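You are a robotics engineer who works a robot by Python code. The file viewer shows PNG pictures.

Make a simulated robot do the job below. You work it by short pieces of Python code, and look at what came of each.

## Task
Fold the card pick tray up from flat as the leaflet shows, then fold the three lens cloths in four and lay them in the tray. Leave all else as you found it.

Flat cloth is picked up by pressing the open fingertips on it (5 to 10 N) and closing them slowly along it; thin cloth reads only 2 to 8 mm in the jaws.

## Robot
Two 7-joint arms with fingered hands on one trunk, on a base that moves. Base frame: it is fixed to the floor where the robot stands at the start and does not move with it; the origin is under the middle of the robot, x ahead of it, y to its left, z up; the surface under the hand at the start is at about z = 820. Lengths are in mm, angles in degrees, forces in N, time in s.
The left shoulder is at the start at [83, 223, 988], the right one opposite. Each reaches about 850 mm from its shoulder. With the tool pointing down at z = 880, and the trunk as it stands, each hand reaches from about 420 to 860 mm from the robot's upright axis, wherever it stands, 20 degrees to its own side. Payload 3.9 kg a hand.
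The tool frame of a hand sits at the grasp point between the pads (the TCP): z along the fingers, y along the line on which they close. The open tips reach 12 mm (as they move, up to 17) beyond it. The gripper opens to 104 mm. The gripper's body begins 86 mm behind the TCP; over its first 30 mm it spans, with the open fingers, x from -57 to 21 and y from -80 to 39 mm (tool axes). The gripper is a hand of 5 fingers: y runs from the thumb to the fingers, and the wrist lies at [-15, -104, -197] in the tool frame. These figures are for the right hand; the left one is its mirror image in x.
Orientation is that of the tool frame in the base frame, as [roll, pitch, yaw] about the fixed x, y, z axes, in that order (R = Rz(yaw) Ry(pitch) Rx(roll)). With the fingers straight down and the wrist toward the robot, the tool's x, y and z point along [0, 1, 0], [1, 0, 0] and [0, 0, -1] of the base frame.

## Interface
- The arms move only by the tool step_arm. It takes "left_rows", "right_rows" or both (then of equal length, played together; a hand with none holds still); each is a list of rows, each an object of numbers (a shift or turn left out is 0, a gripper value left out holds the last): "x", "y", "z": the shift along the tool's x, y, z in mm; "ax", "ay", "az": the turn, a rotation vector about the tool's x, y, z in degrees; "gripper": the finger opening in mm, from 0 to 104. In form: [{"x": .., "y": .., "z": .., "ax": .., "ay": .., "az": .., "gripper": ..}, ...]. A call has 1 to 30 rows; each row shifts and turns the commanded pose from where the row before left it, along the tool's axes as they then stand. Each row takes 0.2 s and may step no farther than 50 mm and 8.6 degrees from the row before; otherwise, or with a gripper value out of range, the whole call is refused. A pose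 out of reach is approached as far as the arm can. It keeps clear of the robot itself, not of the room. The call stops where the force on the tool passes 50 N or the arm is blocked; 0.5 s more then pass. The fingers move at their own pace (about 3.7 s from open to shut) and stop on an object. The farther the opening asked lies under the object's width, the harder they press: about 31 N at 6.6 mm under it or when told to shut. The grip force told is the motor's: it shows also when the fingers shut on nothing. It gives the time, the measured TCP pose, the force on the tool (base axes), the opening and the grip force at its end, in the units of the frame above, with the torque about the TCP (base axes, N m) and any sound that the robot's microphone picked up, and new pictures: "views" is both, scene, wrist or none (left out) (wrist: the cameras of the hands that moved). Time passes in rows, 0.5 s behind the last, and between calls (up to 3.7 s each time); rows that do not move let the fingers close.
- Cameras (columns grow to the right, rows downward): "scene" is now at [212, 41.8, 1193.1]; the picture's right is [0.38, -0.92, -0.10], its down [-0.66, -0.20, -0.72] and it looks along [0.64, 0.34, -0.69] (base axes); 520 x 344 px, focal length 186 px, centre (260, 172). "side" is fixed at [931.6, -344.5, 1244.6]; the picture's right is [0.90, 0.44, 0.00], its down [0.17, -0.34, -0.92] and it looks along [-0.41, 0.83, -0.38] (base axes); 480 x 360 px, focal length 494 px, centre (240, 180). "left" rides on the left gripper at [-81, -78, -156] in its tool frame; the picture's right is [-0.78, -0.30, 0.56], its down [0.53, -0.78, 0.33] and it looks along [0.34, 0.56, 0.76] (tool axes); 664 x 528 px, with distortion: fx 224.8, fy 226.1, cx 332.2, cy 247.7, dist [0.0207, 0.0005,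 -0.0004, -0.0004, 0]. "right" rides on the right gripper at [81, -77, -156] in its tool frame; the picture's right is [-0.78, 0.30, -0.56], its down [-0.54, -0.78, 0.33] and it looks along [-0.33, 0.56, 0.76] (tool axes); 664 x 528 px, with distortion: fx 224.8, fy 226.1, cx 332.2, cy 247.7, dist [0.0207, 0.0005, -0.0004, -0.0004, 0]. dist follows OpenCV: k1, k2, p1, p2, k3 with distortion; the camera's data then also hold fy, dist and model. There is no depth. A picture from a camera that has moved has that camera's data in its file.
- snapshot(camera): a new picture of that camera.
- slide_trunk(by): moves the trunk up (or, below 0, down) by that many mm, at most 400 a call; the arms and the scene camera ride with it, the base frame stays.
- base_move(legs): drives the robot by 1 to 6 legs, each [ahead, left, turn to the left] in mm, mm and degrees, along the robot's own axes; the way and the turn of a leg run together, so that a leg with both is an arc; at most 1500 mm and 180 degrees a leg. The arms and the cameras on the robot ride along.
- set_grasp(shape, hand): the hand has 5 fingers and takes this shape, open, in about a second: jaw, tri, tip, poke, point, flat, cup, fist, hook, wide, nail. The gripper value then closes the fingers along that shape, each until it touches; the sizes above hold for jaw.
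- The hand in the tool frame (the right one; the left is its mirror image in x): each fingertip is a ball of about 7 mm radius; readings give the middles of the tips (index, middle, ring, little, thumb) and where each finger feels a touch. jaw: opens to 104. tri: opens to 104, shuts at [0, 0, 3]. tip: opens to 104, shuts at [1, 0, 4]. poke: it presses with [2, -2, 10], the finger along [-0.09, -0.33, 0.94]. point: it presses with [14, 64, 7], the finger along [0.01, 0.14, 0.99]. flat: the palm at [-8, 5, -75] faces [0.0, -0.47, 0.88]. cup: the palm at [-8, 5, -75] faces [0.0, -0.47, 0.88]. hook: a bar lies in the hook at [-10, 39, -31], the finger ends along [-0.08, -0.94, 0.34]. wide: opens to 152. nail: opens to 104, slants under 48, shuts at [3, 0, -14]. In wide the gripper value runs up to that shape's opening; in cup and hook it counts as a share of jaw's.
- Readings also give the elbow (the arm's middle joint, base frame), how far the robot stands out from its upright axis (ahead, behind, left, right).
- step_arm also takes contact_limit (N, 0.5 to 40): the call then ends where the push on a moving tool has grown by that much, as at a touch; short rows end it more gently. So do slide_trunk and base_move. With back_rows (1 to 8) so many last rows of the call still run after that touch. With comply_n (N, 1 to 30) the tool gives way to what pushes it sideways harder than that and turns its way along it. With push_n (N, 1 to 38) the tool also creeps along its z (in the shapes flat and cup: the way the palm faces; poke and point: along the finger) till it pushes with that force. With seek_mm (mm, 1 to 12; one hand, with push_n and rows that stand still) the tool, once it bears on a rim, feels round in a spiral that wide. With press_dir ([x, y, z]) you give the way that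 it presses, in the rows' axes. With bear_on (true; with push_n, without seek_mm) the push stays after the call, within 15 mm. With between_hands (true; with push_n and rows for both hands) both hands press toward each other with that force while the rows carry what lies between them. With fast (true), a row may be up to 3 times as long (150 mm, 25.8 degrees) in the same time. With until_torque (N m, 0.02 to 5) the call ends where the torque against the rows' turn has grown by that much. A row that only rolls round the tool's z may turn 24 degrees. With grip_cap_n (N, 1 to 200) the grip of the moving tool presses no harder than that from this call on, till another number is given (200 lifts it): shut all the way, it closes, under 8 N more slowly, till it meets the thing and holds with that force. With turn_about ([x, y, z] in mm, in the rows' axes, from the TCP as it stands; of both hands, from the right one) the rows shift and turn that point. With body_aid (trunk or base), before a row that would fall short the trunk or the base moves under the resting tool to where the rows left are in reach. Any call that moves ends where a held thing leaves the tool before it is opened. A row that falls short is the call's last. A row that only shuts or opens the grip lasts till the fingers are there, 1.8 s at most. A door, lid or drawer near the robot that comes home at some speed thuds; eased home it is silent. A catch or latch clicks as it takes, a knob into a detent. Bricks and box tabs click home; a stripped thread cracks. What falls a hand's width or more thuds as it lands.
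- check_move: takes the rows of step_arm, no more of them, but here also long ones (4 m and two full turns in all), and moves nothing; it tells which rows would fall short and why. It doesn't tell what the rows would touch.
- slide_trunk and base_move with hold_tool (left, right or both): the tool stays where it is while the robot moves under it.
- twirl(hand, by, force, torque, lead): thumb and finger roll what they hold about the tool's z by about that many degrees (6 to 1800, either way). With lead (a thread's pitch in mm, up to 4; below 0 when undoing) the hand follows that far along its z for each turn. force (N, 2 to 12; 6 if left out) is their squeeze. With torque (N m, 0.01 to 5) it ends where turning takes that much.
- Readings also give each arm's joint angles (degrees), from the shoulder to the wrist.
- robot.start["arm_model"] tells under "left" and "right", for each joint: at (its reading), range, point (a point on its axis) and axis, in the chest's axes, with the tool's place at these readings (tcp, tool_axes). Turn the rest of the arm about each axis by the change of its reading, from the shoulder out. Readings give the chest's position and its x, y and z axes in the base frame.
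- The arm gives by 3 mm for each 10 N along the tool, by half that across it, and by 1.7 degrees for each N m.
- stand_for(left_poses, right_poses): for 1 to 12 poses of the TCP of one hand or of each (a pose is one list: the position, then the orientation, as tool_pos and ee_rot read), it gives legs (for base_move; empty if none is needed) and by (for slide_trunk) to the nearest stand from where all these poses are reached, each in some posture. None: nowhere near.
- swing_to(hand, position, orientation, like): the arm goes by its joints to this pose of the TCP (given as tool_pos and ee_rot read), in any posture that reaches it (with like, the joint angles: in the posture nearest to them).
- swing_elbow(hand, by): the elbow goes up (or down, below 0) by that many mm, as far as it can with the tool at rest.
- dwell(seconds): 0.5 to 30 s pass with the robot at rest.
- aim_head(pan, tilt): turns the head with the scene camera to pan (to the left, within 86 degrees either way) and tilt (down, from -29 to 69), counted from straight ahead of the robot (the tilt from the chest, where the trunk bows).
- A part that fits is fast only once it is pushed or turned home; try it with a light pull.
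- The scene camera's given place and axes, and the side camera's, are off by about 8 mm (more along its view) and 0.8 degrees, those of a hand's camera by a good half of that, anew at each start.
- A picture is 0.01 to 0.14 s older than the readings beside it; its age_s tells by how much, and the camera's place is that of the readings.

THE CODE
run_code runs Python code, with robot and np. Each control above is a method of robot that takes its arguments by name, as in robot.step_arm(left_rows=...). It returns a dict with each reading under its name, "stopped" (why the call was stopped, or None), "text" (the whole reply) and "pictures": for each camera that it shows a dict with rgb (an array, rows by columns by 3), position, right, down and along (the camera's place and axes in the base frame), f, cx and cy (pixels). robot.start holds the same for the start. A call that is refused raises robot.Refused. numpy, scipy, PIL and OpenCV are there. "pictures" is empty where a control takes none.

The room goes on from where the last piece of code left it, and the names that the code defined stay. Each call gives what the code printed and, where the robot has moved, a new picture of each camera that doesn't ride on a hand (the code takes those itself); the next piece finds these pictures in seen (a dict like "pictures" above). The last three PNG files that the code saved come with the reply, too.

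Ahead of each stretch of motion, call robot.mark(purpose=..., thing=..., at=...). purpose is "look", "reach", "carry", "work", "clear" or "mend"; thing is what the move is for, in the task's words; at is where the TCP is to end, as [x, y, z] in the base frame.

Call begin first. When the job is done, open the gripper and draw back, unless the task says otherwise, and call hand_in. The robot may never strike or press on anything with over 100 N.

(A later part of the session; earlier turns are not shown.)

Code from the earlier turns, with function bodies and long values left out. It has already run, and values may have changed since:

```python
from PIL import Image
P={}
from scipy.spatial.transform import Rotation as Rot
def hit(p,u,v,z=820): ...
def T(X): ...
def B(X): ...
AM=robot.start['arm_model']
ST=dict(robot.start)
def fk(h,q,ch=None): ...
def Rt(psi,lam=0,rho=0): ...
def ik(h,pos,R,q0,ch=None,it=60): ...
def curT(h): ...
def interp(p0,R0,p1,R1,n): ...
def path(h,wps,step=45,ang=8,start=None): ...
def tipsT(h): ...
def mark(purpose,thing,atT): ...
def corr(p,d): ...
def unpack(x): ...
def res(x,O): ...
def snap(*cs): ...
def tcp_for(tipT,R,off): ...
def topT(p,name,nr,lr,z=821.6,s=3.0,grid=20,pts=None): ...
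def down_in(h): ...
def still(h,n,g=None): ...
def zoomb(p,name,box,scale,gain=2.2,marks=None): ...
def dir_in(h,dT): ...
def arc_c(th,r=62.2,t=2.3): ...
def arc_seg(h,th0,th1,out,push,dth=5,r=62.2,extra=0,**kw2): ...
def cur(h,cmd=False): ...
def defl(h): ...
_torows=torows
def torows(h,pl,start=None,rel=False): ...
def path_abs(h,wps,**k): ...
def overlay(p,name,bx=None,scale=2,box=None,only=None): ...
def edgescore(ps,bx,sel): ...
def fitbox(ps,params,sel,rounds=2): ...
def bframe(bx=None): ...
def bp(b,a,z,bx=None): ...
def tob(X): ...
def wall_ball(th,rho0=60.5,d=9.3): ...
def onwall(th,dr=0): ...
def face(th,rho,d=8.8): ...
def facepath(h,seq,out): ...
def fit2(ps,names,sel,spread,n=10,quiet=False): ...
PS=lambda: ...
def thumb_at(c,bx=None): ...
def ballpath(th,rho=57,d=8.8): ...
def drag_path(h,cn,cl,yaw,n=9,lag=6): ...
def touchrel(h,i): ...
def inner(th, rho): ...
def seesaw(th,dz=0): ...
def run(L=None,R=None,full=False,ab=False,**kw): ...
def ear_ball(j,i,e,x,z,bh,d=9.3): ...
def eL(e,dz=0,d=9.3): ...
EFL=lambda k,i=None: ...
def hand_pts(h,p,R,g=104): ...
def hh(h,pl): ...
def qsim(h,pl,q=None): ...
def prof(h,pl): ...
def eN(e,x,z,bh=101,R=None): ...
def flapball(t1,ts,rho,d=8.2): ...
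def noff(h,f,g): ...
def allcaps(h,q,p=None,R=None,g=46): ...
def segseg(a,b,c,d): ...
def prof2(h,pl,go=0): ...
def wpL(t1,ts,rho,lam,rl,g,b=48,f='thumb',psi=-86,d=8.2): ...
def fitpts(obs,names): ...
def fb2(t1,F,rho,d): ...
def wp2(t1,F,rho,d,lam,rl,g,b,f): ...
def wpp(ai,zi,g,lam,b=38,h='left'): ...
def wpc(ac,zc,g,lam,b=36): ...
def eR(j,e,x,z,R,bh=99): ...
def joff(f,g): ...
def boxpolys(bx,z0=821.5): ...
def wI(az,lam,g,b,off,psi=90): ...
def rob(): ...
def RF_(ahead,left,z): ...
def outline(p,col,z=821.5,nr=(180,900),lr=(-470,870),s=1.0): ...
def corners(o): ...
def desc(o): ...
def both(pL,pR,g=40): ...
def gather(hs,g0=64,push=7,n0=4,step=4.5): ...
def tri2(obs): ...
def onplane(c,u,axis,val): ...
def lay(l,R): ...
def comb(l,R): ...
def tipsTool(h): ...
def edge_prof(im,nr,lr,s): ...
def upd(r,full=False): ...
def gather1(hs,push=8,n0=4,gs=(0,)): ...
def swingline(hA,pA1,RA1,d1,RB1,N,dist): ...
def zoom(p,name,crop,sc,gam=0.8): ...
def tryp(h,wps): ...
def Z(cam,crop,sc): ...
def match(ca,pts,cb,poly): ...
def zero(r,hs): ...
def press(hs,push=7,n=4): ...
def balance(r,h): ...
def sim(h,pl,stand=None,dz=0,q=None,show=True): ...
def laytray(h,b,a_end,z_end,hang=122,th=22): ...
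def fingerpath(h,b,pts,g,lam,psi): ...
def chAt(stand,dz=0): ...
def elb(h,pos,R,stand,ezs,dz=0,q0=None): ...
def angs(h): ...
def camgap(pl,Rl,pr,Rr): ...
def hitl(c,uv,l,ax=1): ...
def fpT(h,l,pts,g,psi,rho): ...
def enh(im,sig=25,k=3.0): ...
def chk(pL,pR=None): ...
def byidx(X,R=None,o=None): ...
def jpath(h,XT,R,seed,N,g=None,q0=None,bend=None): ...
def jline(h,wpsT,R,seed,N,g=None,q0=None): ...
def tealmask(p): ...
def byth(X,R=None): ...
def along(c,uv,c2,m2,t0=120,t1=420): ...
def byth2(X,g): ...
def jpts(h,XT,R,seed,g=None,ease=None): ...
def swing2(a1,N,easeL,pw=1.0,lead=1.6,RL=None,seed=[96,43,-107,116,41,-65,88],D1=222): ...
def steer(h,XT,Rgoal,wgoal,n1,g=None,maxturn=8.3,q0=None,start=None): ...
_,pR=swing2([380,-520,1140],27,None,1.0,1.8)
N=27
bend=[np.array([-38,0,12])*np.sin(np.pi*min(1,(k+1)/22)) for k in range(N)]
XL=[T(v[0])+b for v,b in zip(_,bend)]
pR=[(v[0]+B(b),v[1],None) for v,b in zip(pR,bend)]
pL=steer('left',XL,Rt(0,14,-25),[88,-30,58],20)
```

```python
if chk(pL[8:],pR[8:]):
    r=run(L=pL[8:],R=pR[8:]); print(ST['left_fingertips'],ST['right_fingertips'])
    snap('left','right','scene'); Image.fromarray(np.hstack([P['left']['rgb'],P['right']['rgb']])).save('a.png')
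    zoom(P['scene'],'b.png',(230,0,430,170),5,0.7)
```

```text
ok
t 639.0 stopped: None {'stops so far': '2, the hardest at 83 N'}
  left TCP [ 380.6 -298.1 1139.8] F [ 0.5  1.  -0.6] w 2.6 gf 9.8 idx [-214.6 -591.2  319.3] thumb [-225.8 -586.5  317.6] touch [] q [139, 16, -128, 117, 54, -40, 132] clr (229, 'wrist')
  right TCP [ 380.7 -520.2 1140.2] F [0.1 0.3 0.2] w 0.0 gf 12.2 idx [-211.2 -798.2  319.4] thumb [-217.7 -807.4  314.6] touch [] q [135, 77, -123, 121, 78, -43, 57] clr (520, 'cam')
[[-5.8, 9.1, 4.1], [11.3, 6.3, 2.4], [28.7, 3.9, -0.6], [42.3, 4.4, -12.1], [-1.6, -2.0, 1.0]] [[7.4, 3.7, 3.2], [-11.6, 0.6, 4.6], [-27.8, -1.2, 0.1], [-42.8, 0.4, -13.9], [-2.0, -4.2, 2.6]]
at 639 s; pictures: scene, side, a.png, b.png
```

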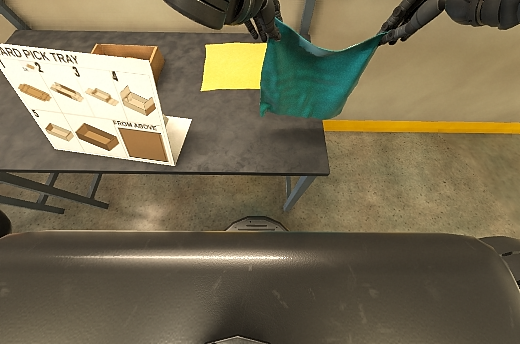

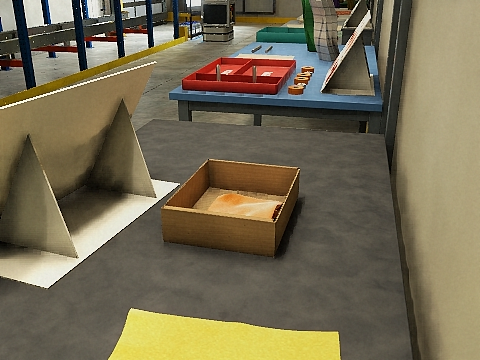

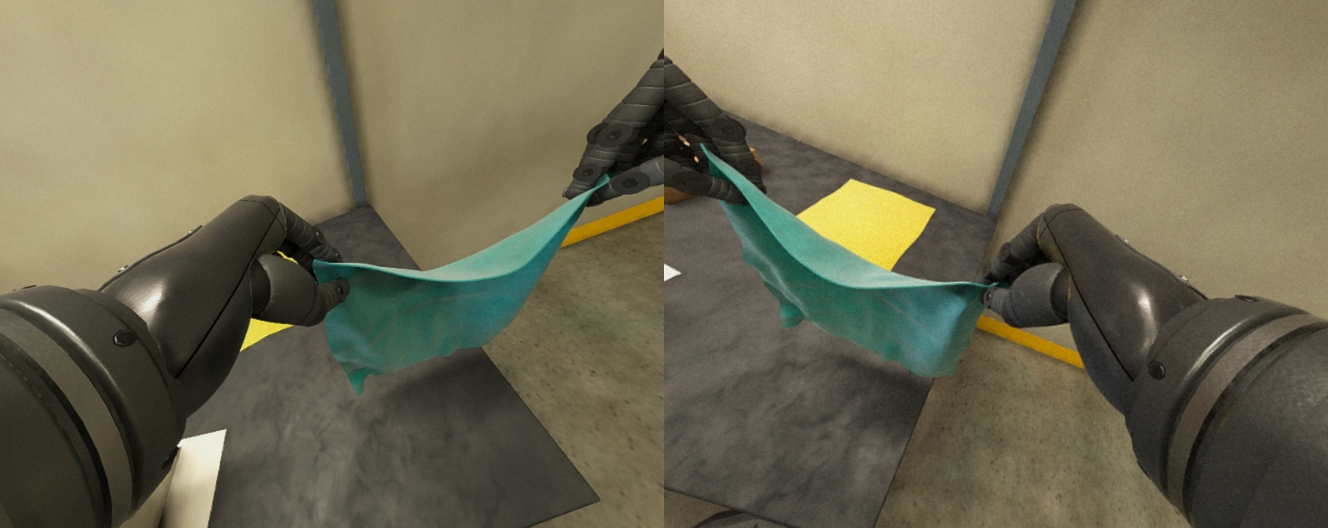

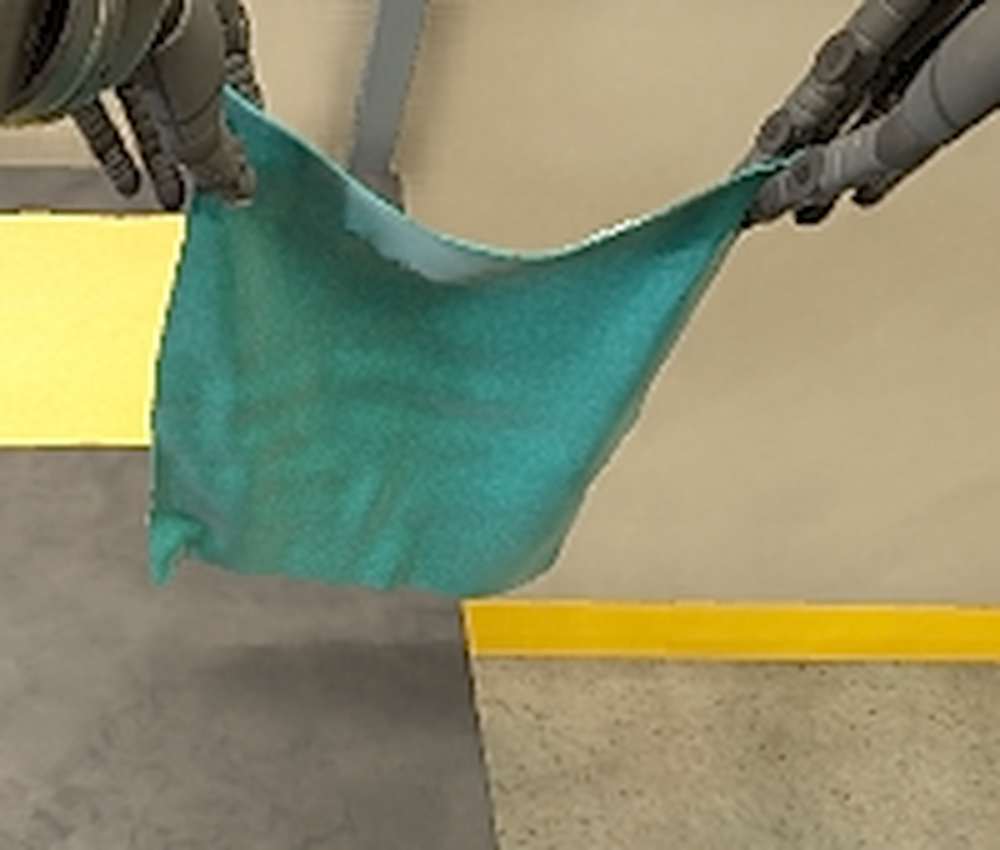

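```python
zoom(P['left'],'a.png',(300,240,520,410),5,0.6); zoom(P['right'],'c.png',(20,130,330,390),3.5,0.6)
zs=Z('scene',(230,0,430,170),5)
print('top left',tri2([('left',(313,260)),('right',(37,144))]))
print('top right',tri2([('left',(610,176)),('right',(338,284))]))
print('sag',tri2([zs(530,258),('left',(480,279))]),tri2([zs(530,258),('right',(220,287))]))
print('low left',tri2([zs(160,585),('left',(359,395))]),tri2([('right',(123,329)),('left',(359,395))]))
print('low right',tri2([zs(552,566),('right',(290,374))]))
```

```text
top left (array([ 384.6, -290.1, 1170.5]), [1.1, 1.1])
top right (array([ 379.5, -529.6, 1150.4]), [0.6, 0.6])
sag (array([ 352.5, -414.2, 1123.2]), [7.2, 7.2]) (array([ 368.4, -432.1, 1110.3]), [6.1, 6.1])
low left (array([ 368.9, -269.1,  890.2]), [2.0, 2.0]) (array([ 368.4, -271. ,  888.2]), [0.5, 0.5])
low right (array([ 385.1, -530.8,  896.2]), [1.5, 1.5])
at 639 s; pictures: a.png, c.png
```

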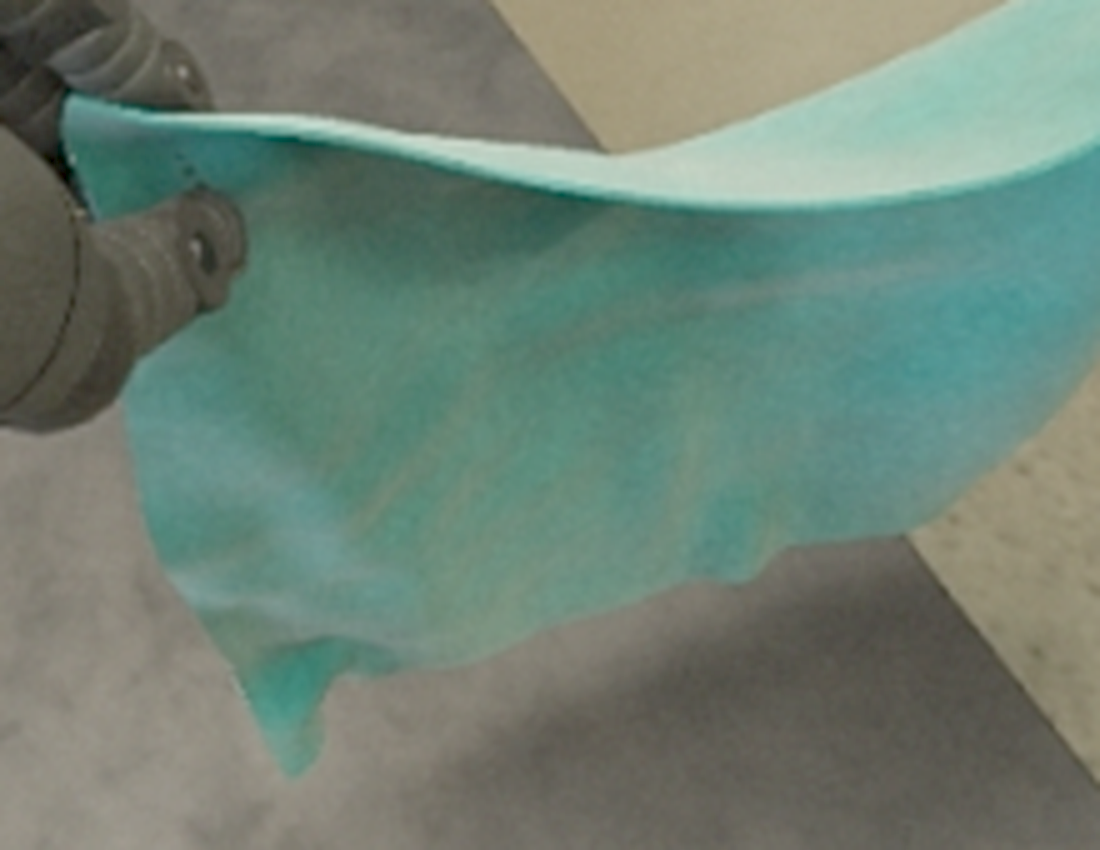

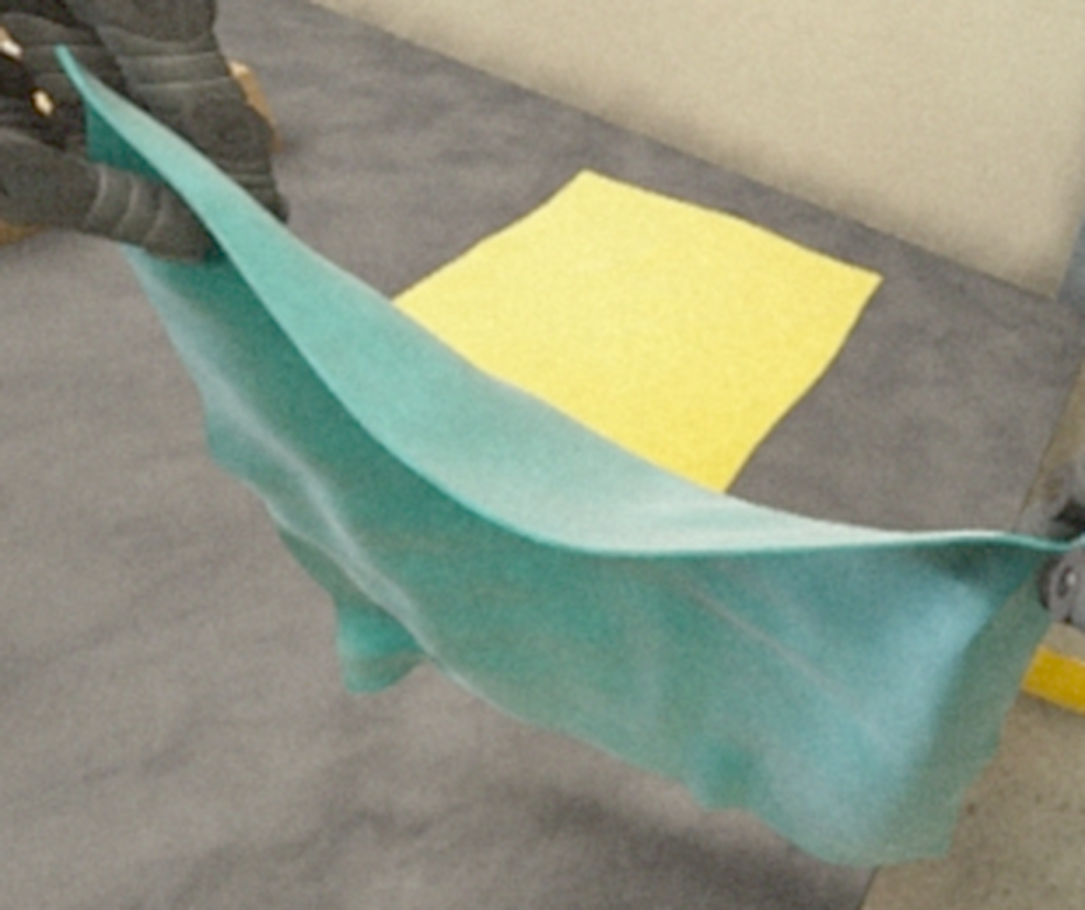

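```python
lL,lR=-174,-429
W=[(290,1100,10),(280,1075,8),(305,1060,6),(340,1042,5),(375,1020,4),(410,995,3),(445,968,2),(475,943,2)]
pL=path('left',[([330,-225,1125],Rt(0,12,-22),None,2)]+[([n,lL,z],Rt(0,lam,-18),None,2) for n,z,lam in W])
pR=path('right',[([330,-475,1122],Rt(0,12,20),None,2)]+[([n,lR,z-5],Rt(0,lam,18),None,2) for n,z,lam in W])
print(len(pL),len(pR)); qa=prof('left',pL); prof('right',pR); both(pL,pR,10); chk(pL,pR)
W2=[(455,938,6),(425,930,12),(395,918,18),(365,898,24),(340,868,29),(326,845,32)]
pL2=path('left',[([n,lL,z],Rt(0,lam,-18),None,2) for n,z,lam in W2],start=pL[-1][:2]); prof('left',pL+pL2)
```

```text
19 18
208p 187p 168p 149p 133p 130p 127p 118p 109p 100p 93p 88p 84p 77w 68w 62w 57w 53w 48w [115, 22, -142, 95, 51, -23, 114]
498p 475p 451p 429p 429p!6 430p!10 423p 417c 408c 399c 391c 384c 378c 372c 368c 365c 364c 362c [106, 43, -127, 97, 59, -29, 83]
hands (117, 'cam-cam')
right hand would fall short: row 6 (row 6: joint 4 at its end (1 is at the shoulder); short by 8.0 mm and 0.0 degrees; another posture of the arm reaches the last pose; with body_aid the robot looks for a place from which the rows are in reach)
left fingertips at the last pose, as now bent (base frame): [[513.0, -65.0, 942.0], [507.0, -49.0, 937.0], [500.0, -33.0, 935.0], [497.0, -16.0, 942.0], [501.0, -62.0, 943.0]]
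right fingertips at the last pose, as now bent (base frame): [[562.0, -301.0, 936.0], [564.0, -318.0, 930.0], [566.0, -335.0, 929.0], [572.0, -353.0, 937.0], [557.0, -311.0, 935.0]]
208p 187p 168p 149p 133p 130p 127p 118p 109p 100p 93p 88p 84p 77w 68w 62w 57w 53w 48w 48w 50w 57w 68w 74w 79w 83w 87w 90w 93w 94w 96w [81, 31, -139, 121, -26, -81, 143]
at 640 s; pictures: scene, side
```

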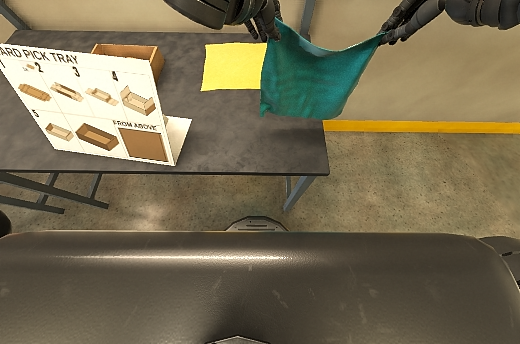

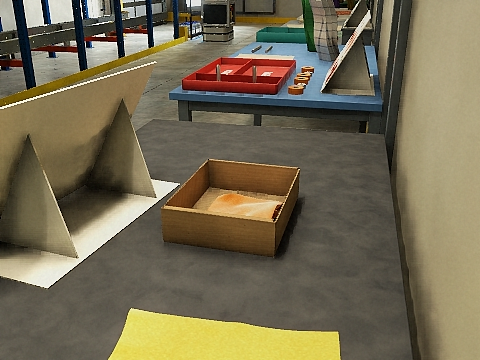

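```python
lL,lR=-184,-439
W=[(310,1100,4),(298,1075,2),(318,1060,2),(350,1042,2),(385,1020,2),(420,995,2),(453,968,2),(483,943,2)]
pL=path('left',[([345,-235,1125],Rt(0,9,-21),None,2)]+[([n,lL,z],Rt(0,lam,-17),None,2) for n,z,lam in W])
pR=path('right',[([345,-480,1122],Rt(0,9,20),None,2)]+[([n,lR,z-5],Rt(0,lam,17),None,2) for n,z,lam in W])
print(len(pL),len(pR)); qa=prof('left',pL); prof('right',pR)
if chk(pL,pR) and len(pL)==len(pR):
    mark('work','teal lens cloth: first fold, lay the lower half',[483,lL,943])
    r=run(L=pL,R=pR)
    snap('left','right','scene'); Image.fromarray(np.hstack([P['left']['rgb'],P['right']['rgb']])).save('a.png')
    zoom(P['scene'],'b.png',(200,30,360,170),6,0.7); topT(P['scene'],'c.png',(220,520),(-490,-120),823,3)
```

```text
18 18
202p 174p 152p 131p 127p 124p 118p 112p 106p 101p 98p 94w 84w 78w 73w 69w 65w 59f [114, 19, -142, 92, 55, -23, 111]
499c 478p 455p 433p 431c 428c 422c 416c 409c 402c 395c 388c 383c 378c 374c 372c 370c 369c [106, 43, -128, 94, 62, -28, 80]
ok
t 644.1 stopped: None {'stops so far': '2, the hardest at 83 N'}
  left TCP [ 482.7 -183.5  942.7] F [ 0.8 -3.9  0.2] w 2.6 gf 10.4 idx [-117.4 -472.1  119.3] thumb [-128.2 -468.3  120.8] touch [] q [104, 28, -125, 93, 57, -35, 95] clr (50, 'fore')
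  right TCP [ 482.6 -435.4  937.3] F [-0.2  4.5  0.2] w 0.0 gf 12.0 idx [-113.5 -708.1  113.8] thumb [-120.3 -718.8  112.6] touch [] q [102, 44, -122, 95, 62, -31, 77] clr (367, 'cam')
at 644 s; pictures: scene, side, a.png, b.png, c.png
```

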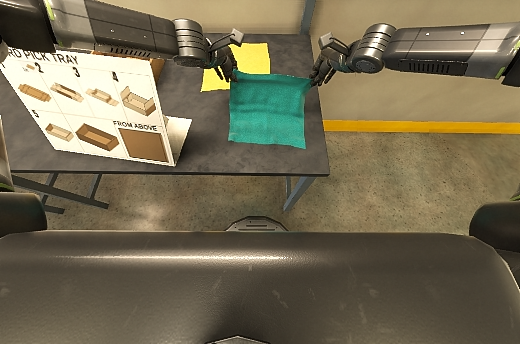

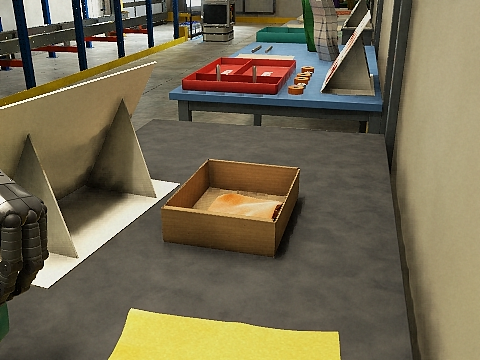

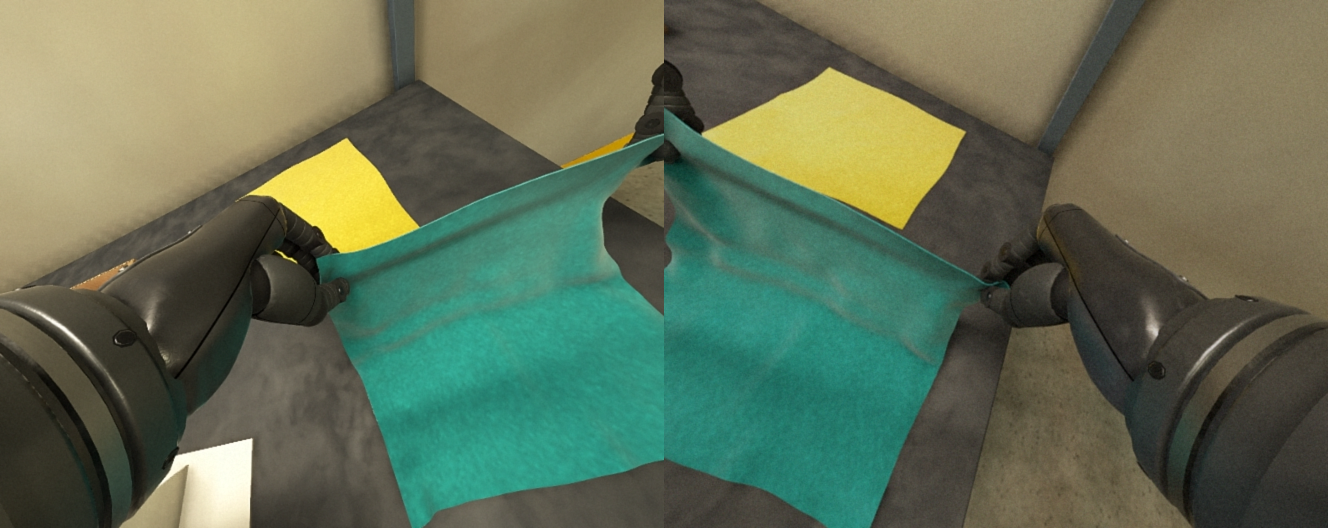

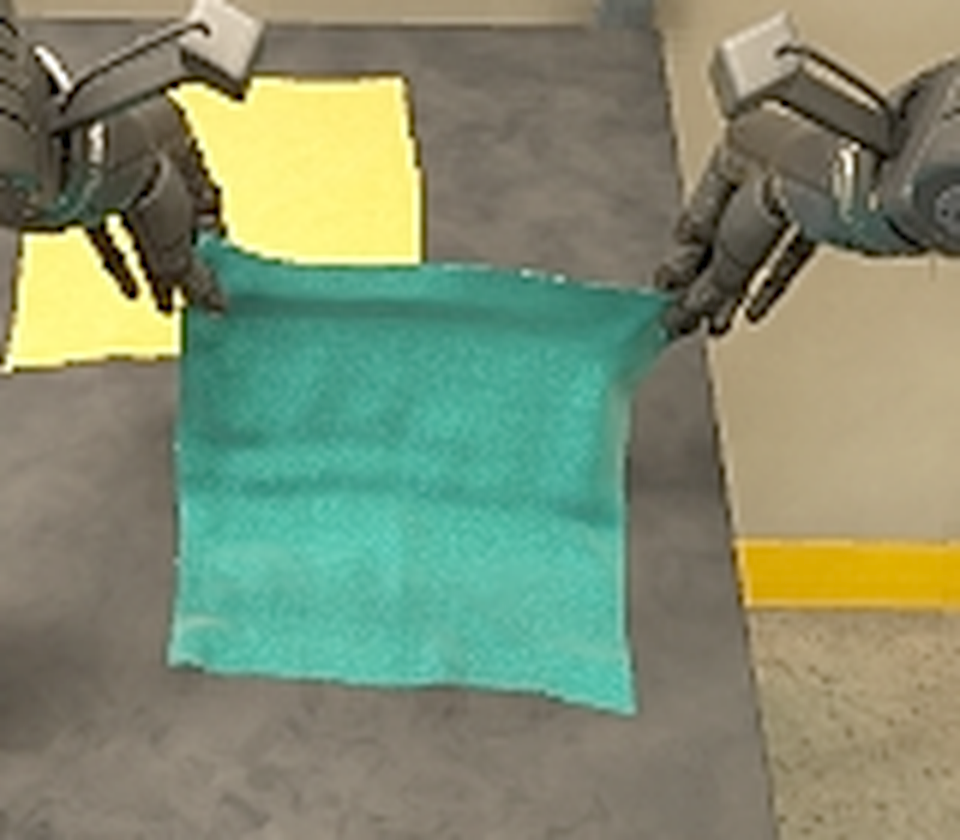

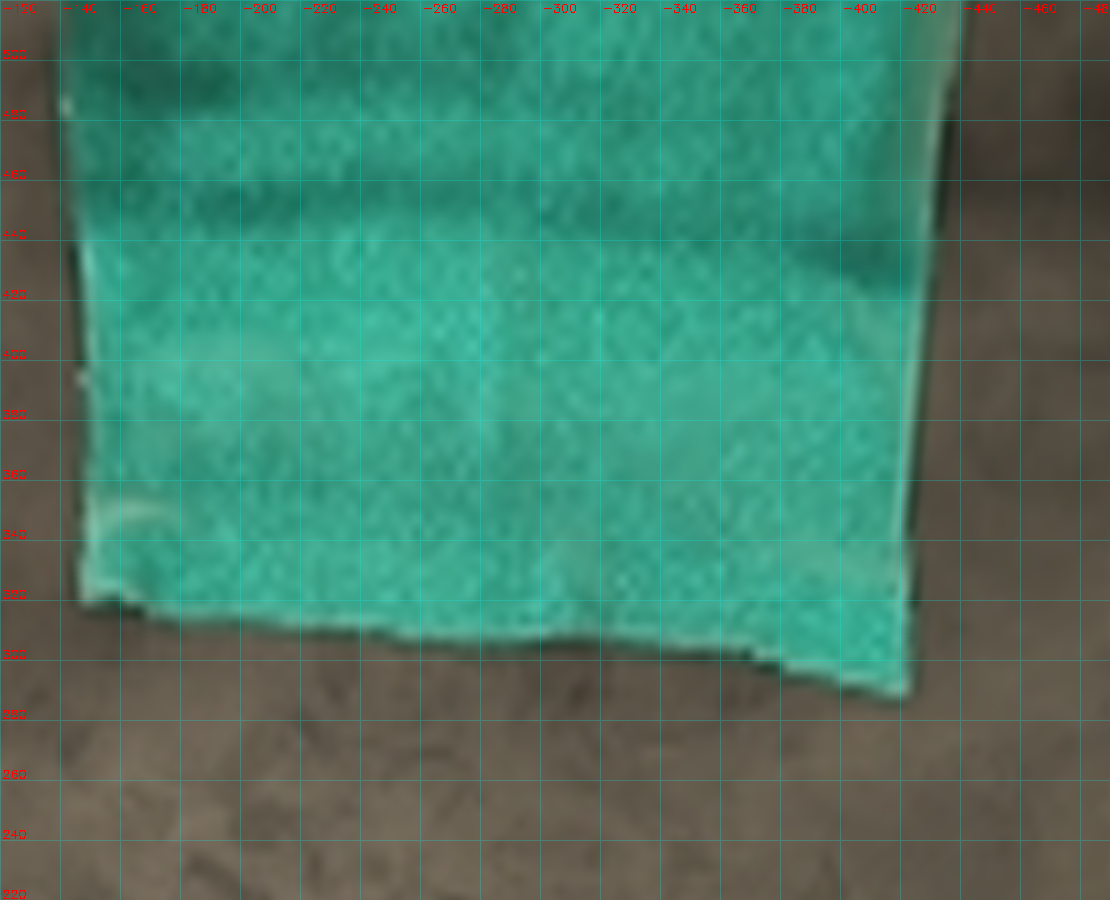

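```python
zoom(P['right'],'a.png',(280,240,380,340),9,0.55); zoom(P['left'],'b.png',(290,230,390,330),9,0.55)
topT(P['left'],'l.png',(260,460),(-460,-120),823,2.5); topT(P['right'],'r.png',(260,460),(-460,-120),823,2.5)
Image.fromarray(np.vstack([np.array(Image.open('l.png')),np.array(Image.open('r.png'))])).save('c.png')
import os; os.remove('l.png'); os.remove('r.png'); Image.open('a.png').copy().save('a.png'); Image.open('b.png').copy().save('b.png')
print(tipsT('left')[[0,4]],tipsT('right')[[0,4]])
```

```text
[[ 491.8 -190.3  940.8]
 [ 481.2 -186.   942.3]] [[ 485.7 -426.2  935.3]
 [ 478.5 -436.6  934.1]]
at 644 s; pictures: c.png, a.png, b.png
```

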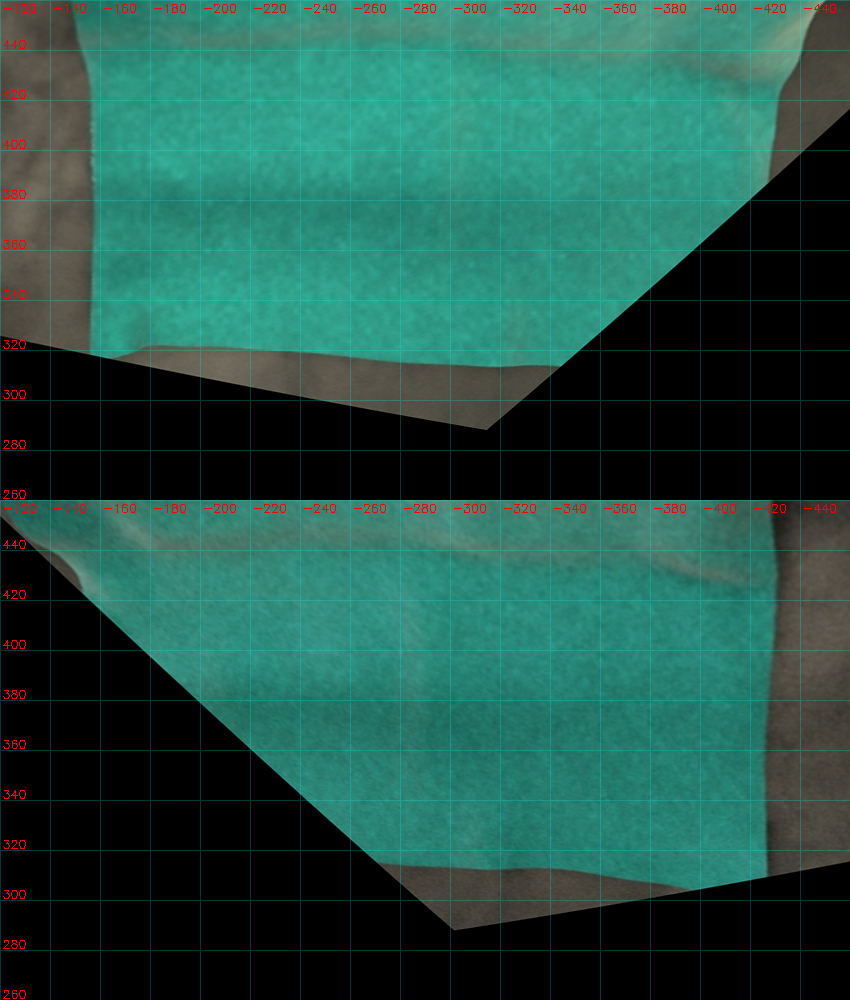

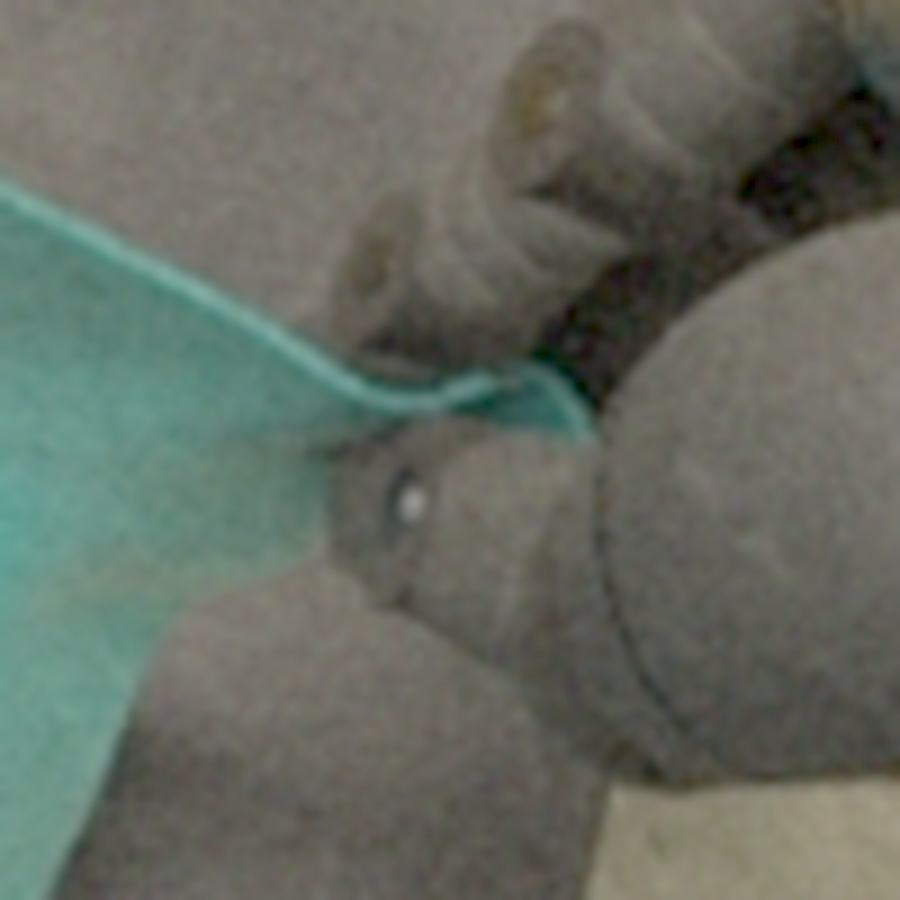

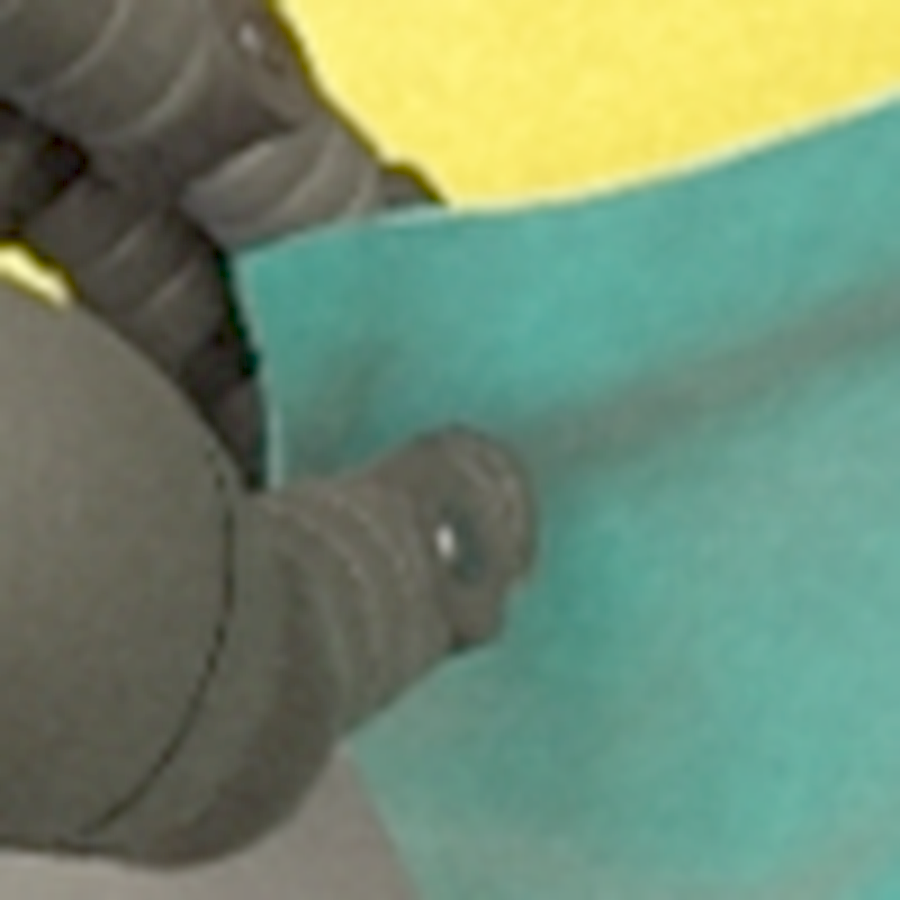

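```python
S=[(0.15,938,6),(0.35,928,13),(0.55,913,20),(0.75,892,27),(0.9,868,33),(1.0,846,38)]
l0=np.array([483,-184.]); l1=np.array([349,-171.]); r0=np.array([483,-433.]); r1=np.array([310,-415.])
pL=path('left',[([*(l0+(l1-l0)*t),z],Rt(-5*t,lam,-17+3*t),None,2) for t,z,lam in S])
pR=path('right',[([*(r0+(r1-r0)*t),z+3*np.sin(np.pi*t)],Rt(-5*t,lam,17-3*t),None,2) for t,z,lam in S])
print([round(float(np.linalg.norm(a[0]-b[0]))) for a,b in zip(pL,pR)]); prof('left',pL); prof('right',pR); both(pL,pR,5)
if chk(pL,pR):
    mark('work','teal lens cloth: first fold',[349,-171,846])
    r=run(L=pL,R=pR,ab=True)
    snap('left','right','scene'); Image.fromarray(np.hstack([P['left']['rgb'],P['right']['rgb']])).save('a.png')
    topT(P['scene'],'c.png',(240,500),(-470,-120),823,3)
```

```text
[250, 248, 248, 248, 247, 247, 247, 247, 247, 247, 247, 247]
50f 52f 57f 67f 75f 79w 81w 82w 83w 84w 84w 84w [70, 39, -125, 116, -36, -73, 131]
361c 357c 355c 355c 356c 360c 365c 366c 366c 366c 366c 365c [59, 51, -120, 124, -42, -81, 127]
hands (100, 'cam-cam')
ok
t 647.4 stopped: None {'stops so far': '2, the hardest at 83 N'}
  left TCP [ 350.1 -171.9  845.8] F [-0.1 -0.7 -0.7] w 2.6 gf 9.9 idx [-251.4 -466.7   27.9] thumb [-260.1 -460.8   22. ] touch [] q [70, 38, -125, 116, -36, -74, 130] clr (86, 'wrist')
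  right TCP [ 310.7 -415.8  846. ] F [0.5 1.9 0.3] w 0.0 gf 12.2 idx [-284.9 -697.6   24.6] thumb [-290.4 -706.4   19.5] touch [] q [60, 51, -120, 124, -42, -81, 127] clr (366, 'cam')
at 647 s; pictures: scene, side, a.png, c.png
```

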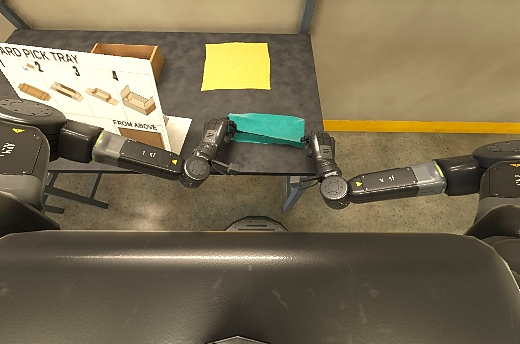

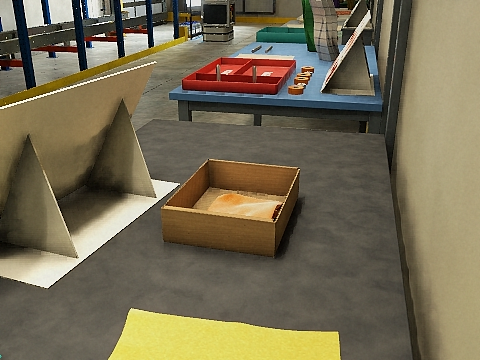

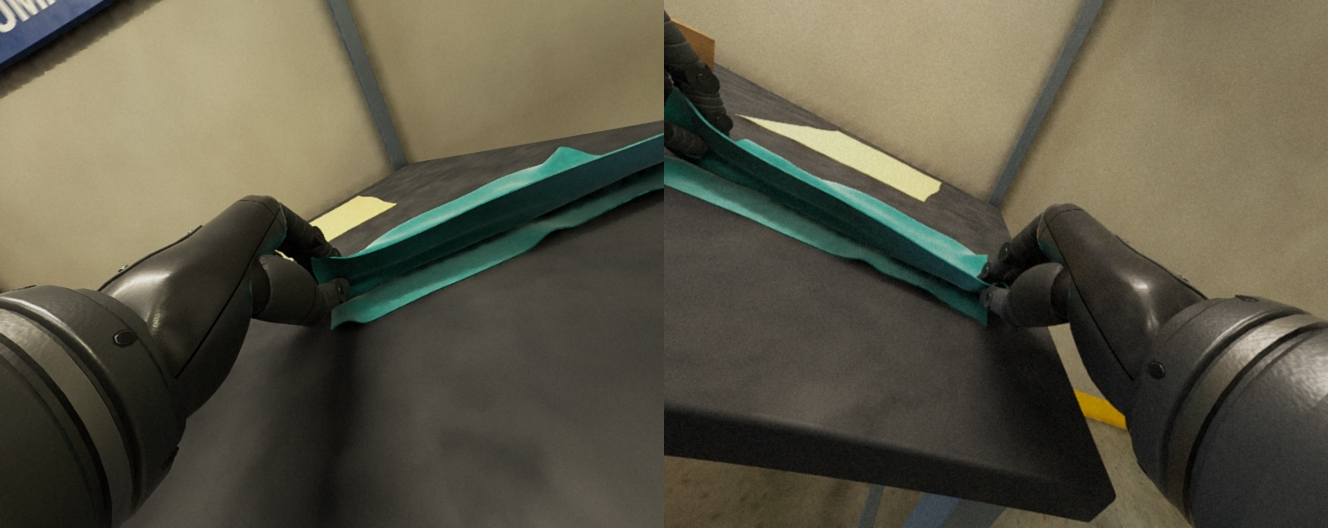

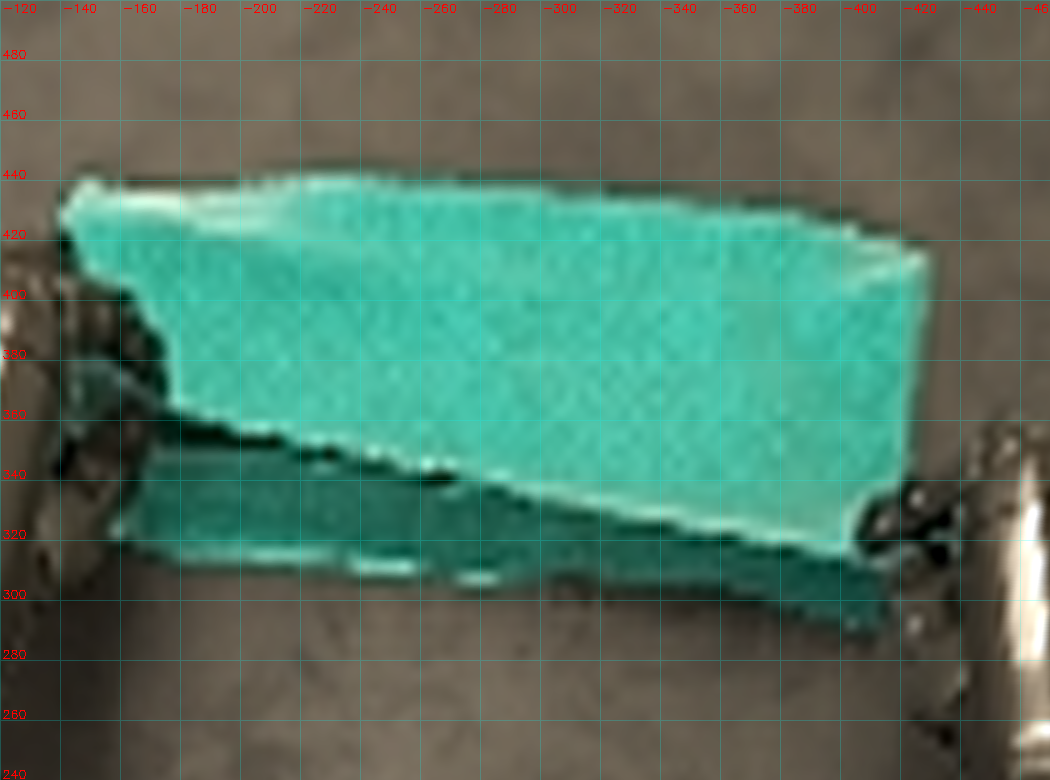

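```python
zoom(P['left'],'a.png',(290,220,470,350),6,0.55); zoom(P['right'],'b.png',(200,220,380,350),6,0.55); zoom(P['right'],'c.png',(0,60,180,220),6,0.55)
print('low left',T(hit(P['left'],331,328,826)),'low right',T(hit(P['right'],322,325,823)))
print('top left',tri2([('left',(311,257)),('right',(12,88))]))
```

```text
low left [ 331.1 -155.8  826. ] low right [ 292.4 -424.7  823. ]
top left (array([ 345.8, -168.3,  877.8]), [1.2, 1.2])
at 647 s; pictures: a.png, b.png, c.png
```

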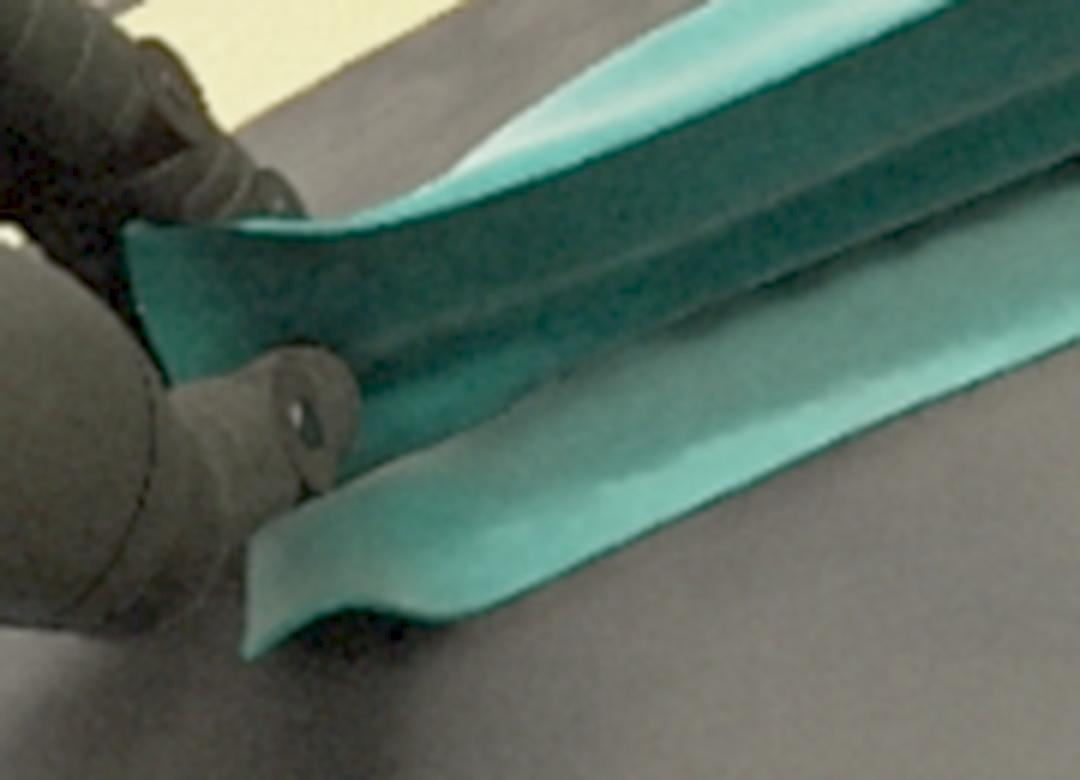

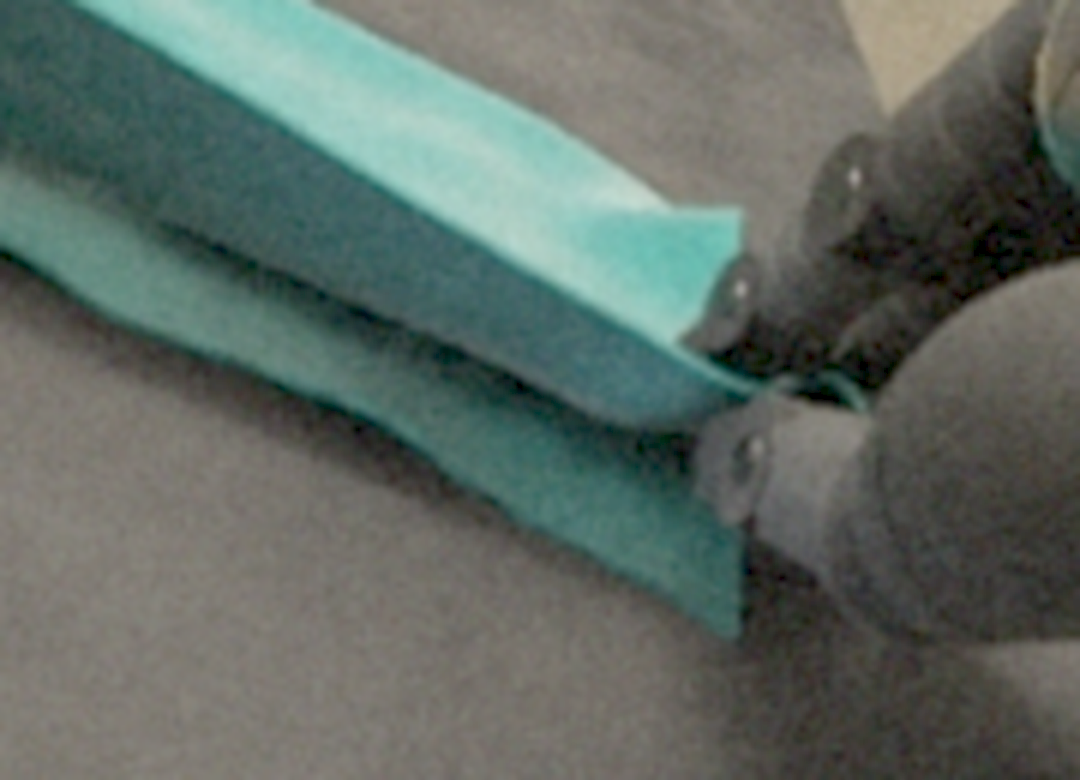

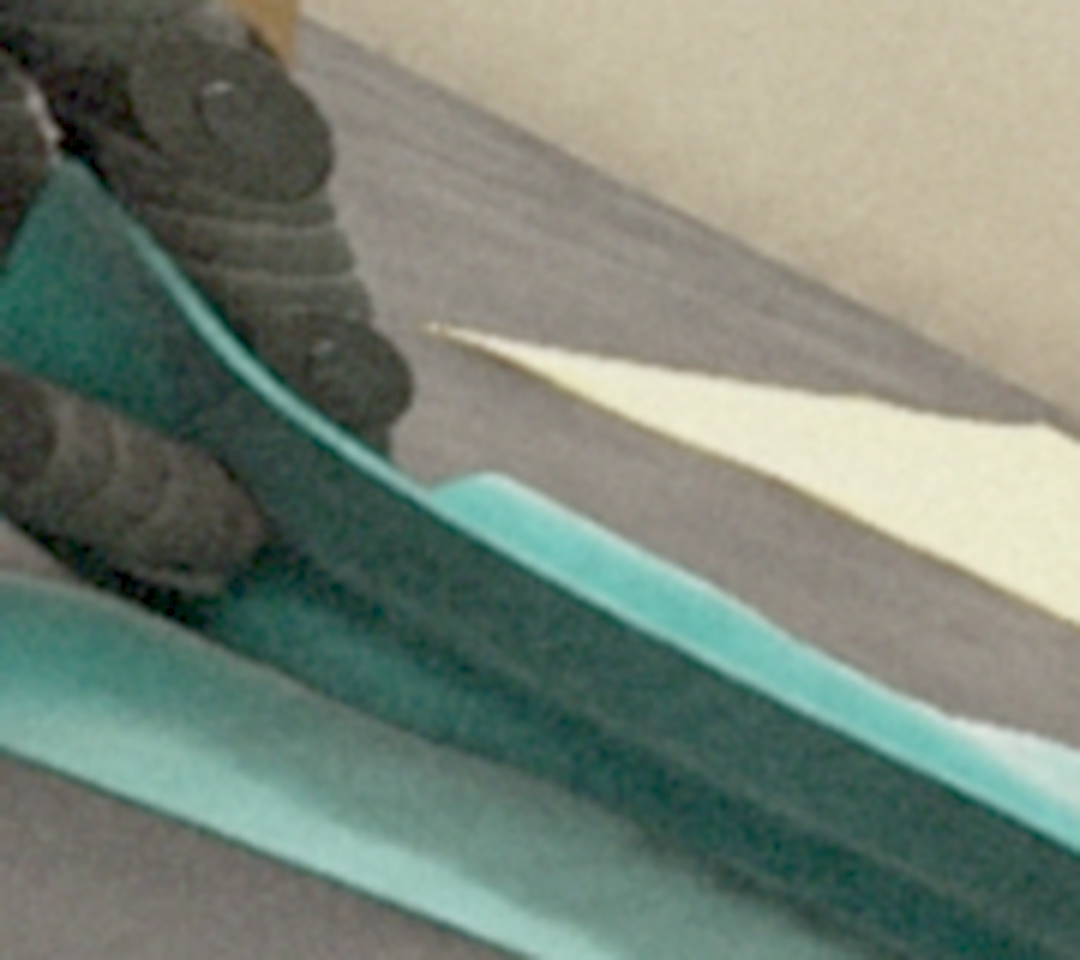

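```python
RL=Rt(-5,38,-14); RR=Rt(-5,38,14)
pL=[(B(x),RL,g) for x,g in[([353,-171,846],8),([354,-170,848],18),([354,-168,850],24),([352,-158,851],24),([348,-146,852],24),([342,-134,856],24),([338,-130,872],24)]]
pR=[(B(x),RR,g) for x,g in[([312,-415,846],8),([313,-416,849],18),([313,-418,851],24),([311,-428,852],24),([307,-440,853],24),([301,-452,857],24),([297,-456,873],24)]]
prof('left',pL)
if chk(pL,pR):
    mark('clear','teal lens cloth: first fold',[338,-130,872])
    r=run(L=pL,R=pR)
    snap('left','right','scene'); Image.fromarray(np.hstack([P['left']['rgb'],P['right']['rgb']])).save('a.png')
    topT(P['scene'],'c.png',(240,500),(-470,-120),823,3)
```

```text
84w 83w 81w 72w 62w 54w 55w [74, 48, -128, 123, -38, -70, 131]
ok
t 651.0 stopped: None {'stops so far': '2, the hardest at 83 N'}
  left TCP [ 338.2 -130.4  871.8] F [ 0.   1.  -1.1] w 24.7 gf 0.0 idx [-257.4 -425.8   60. ] thumb [-288.  -418.6   35.7] touch [] q [71, 49, -123, 123, -38, -68, 128] clr (55, 'wrist')
  right TCP [ 297.5 -457.8  872.5] F [-0.1  0.6  0.4] w 23.4 gf 0.0 idx [-283.7 -741.6   61.5] thumb [-314.2 -746.2   36.3] touch [] q [63, 62, -122, 130, -44, -76, 128] clr (412, 'cam')
at 651 s; pictures: scene, side, a.png, c.png
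```

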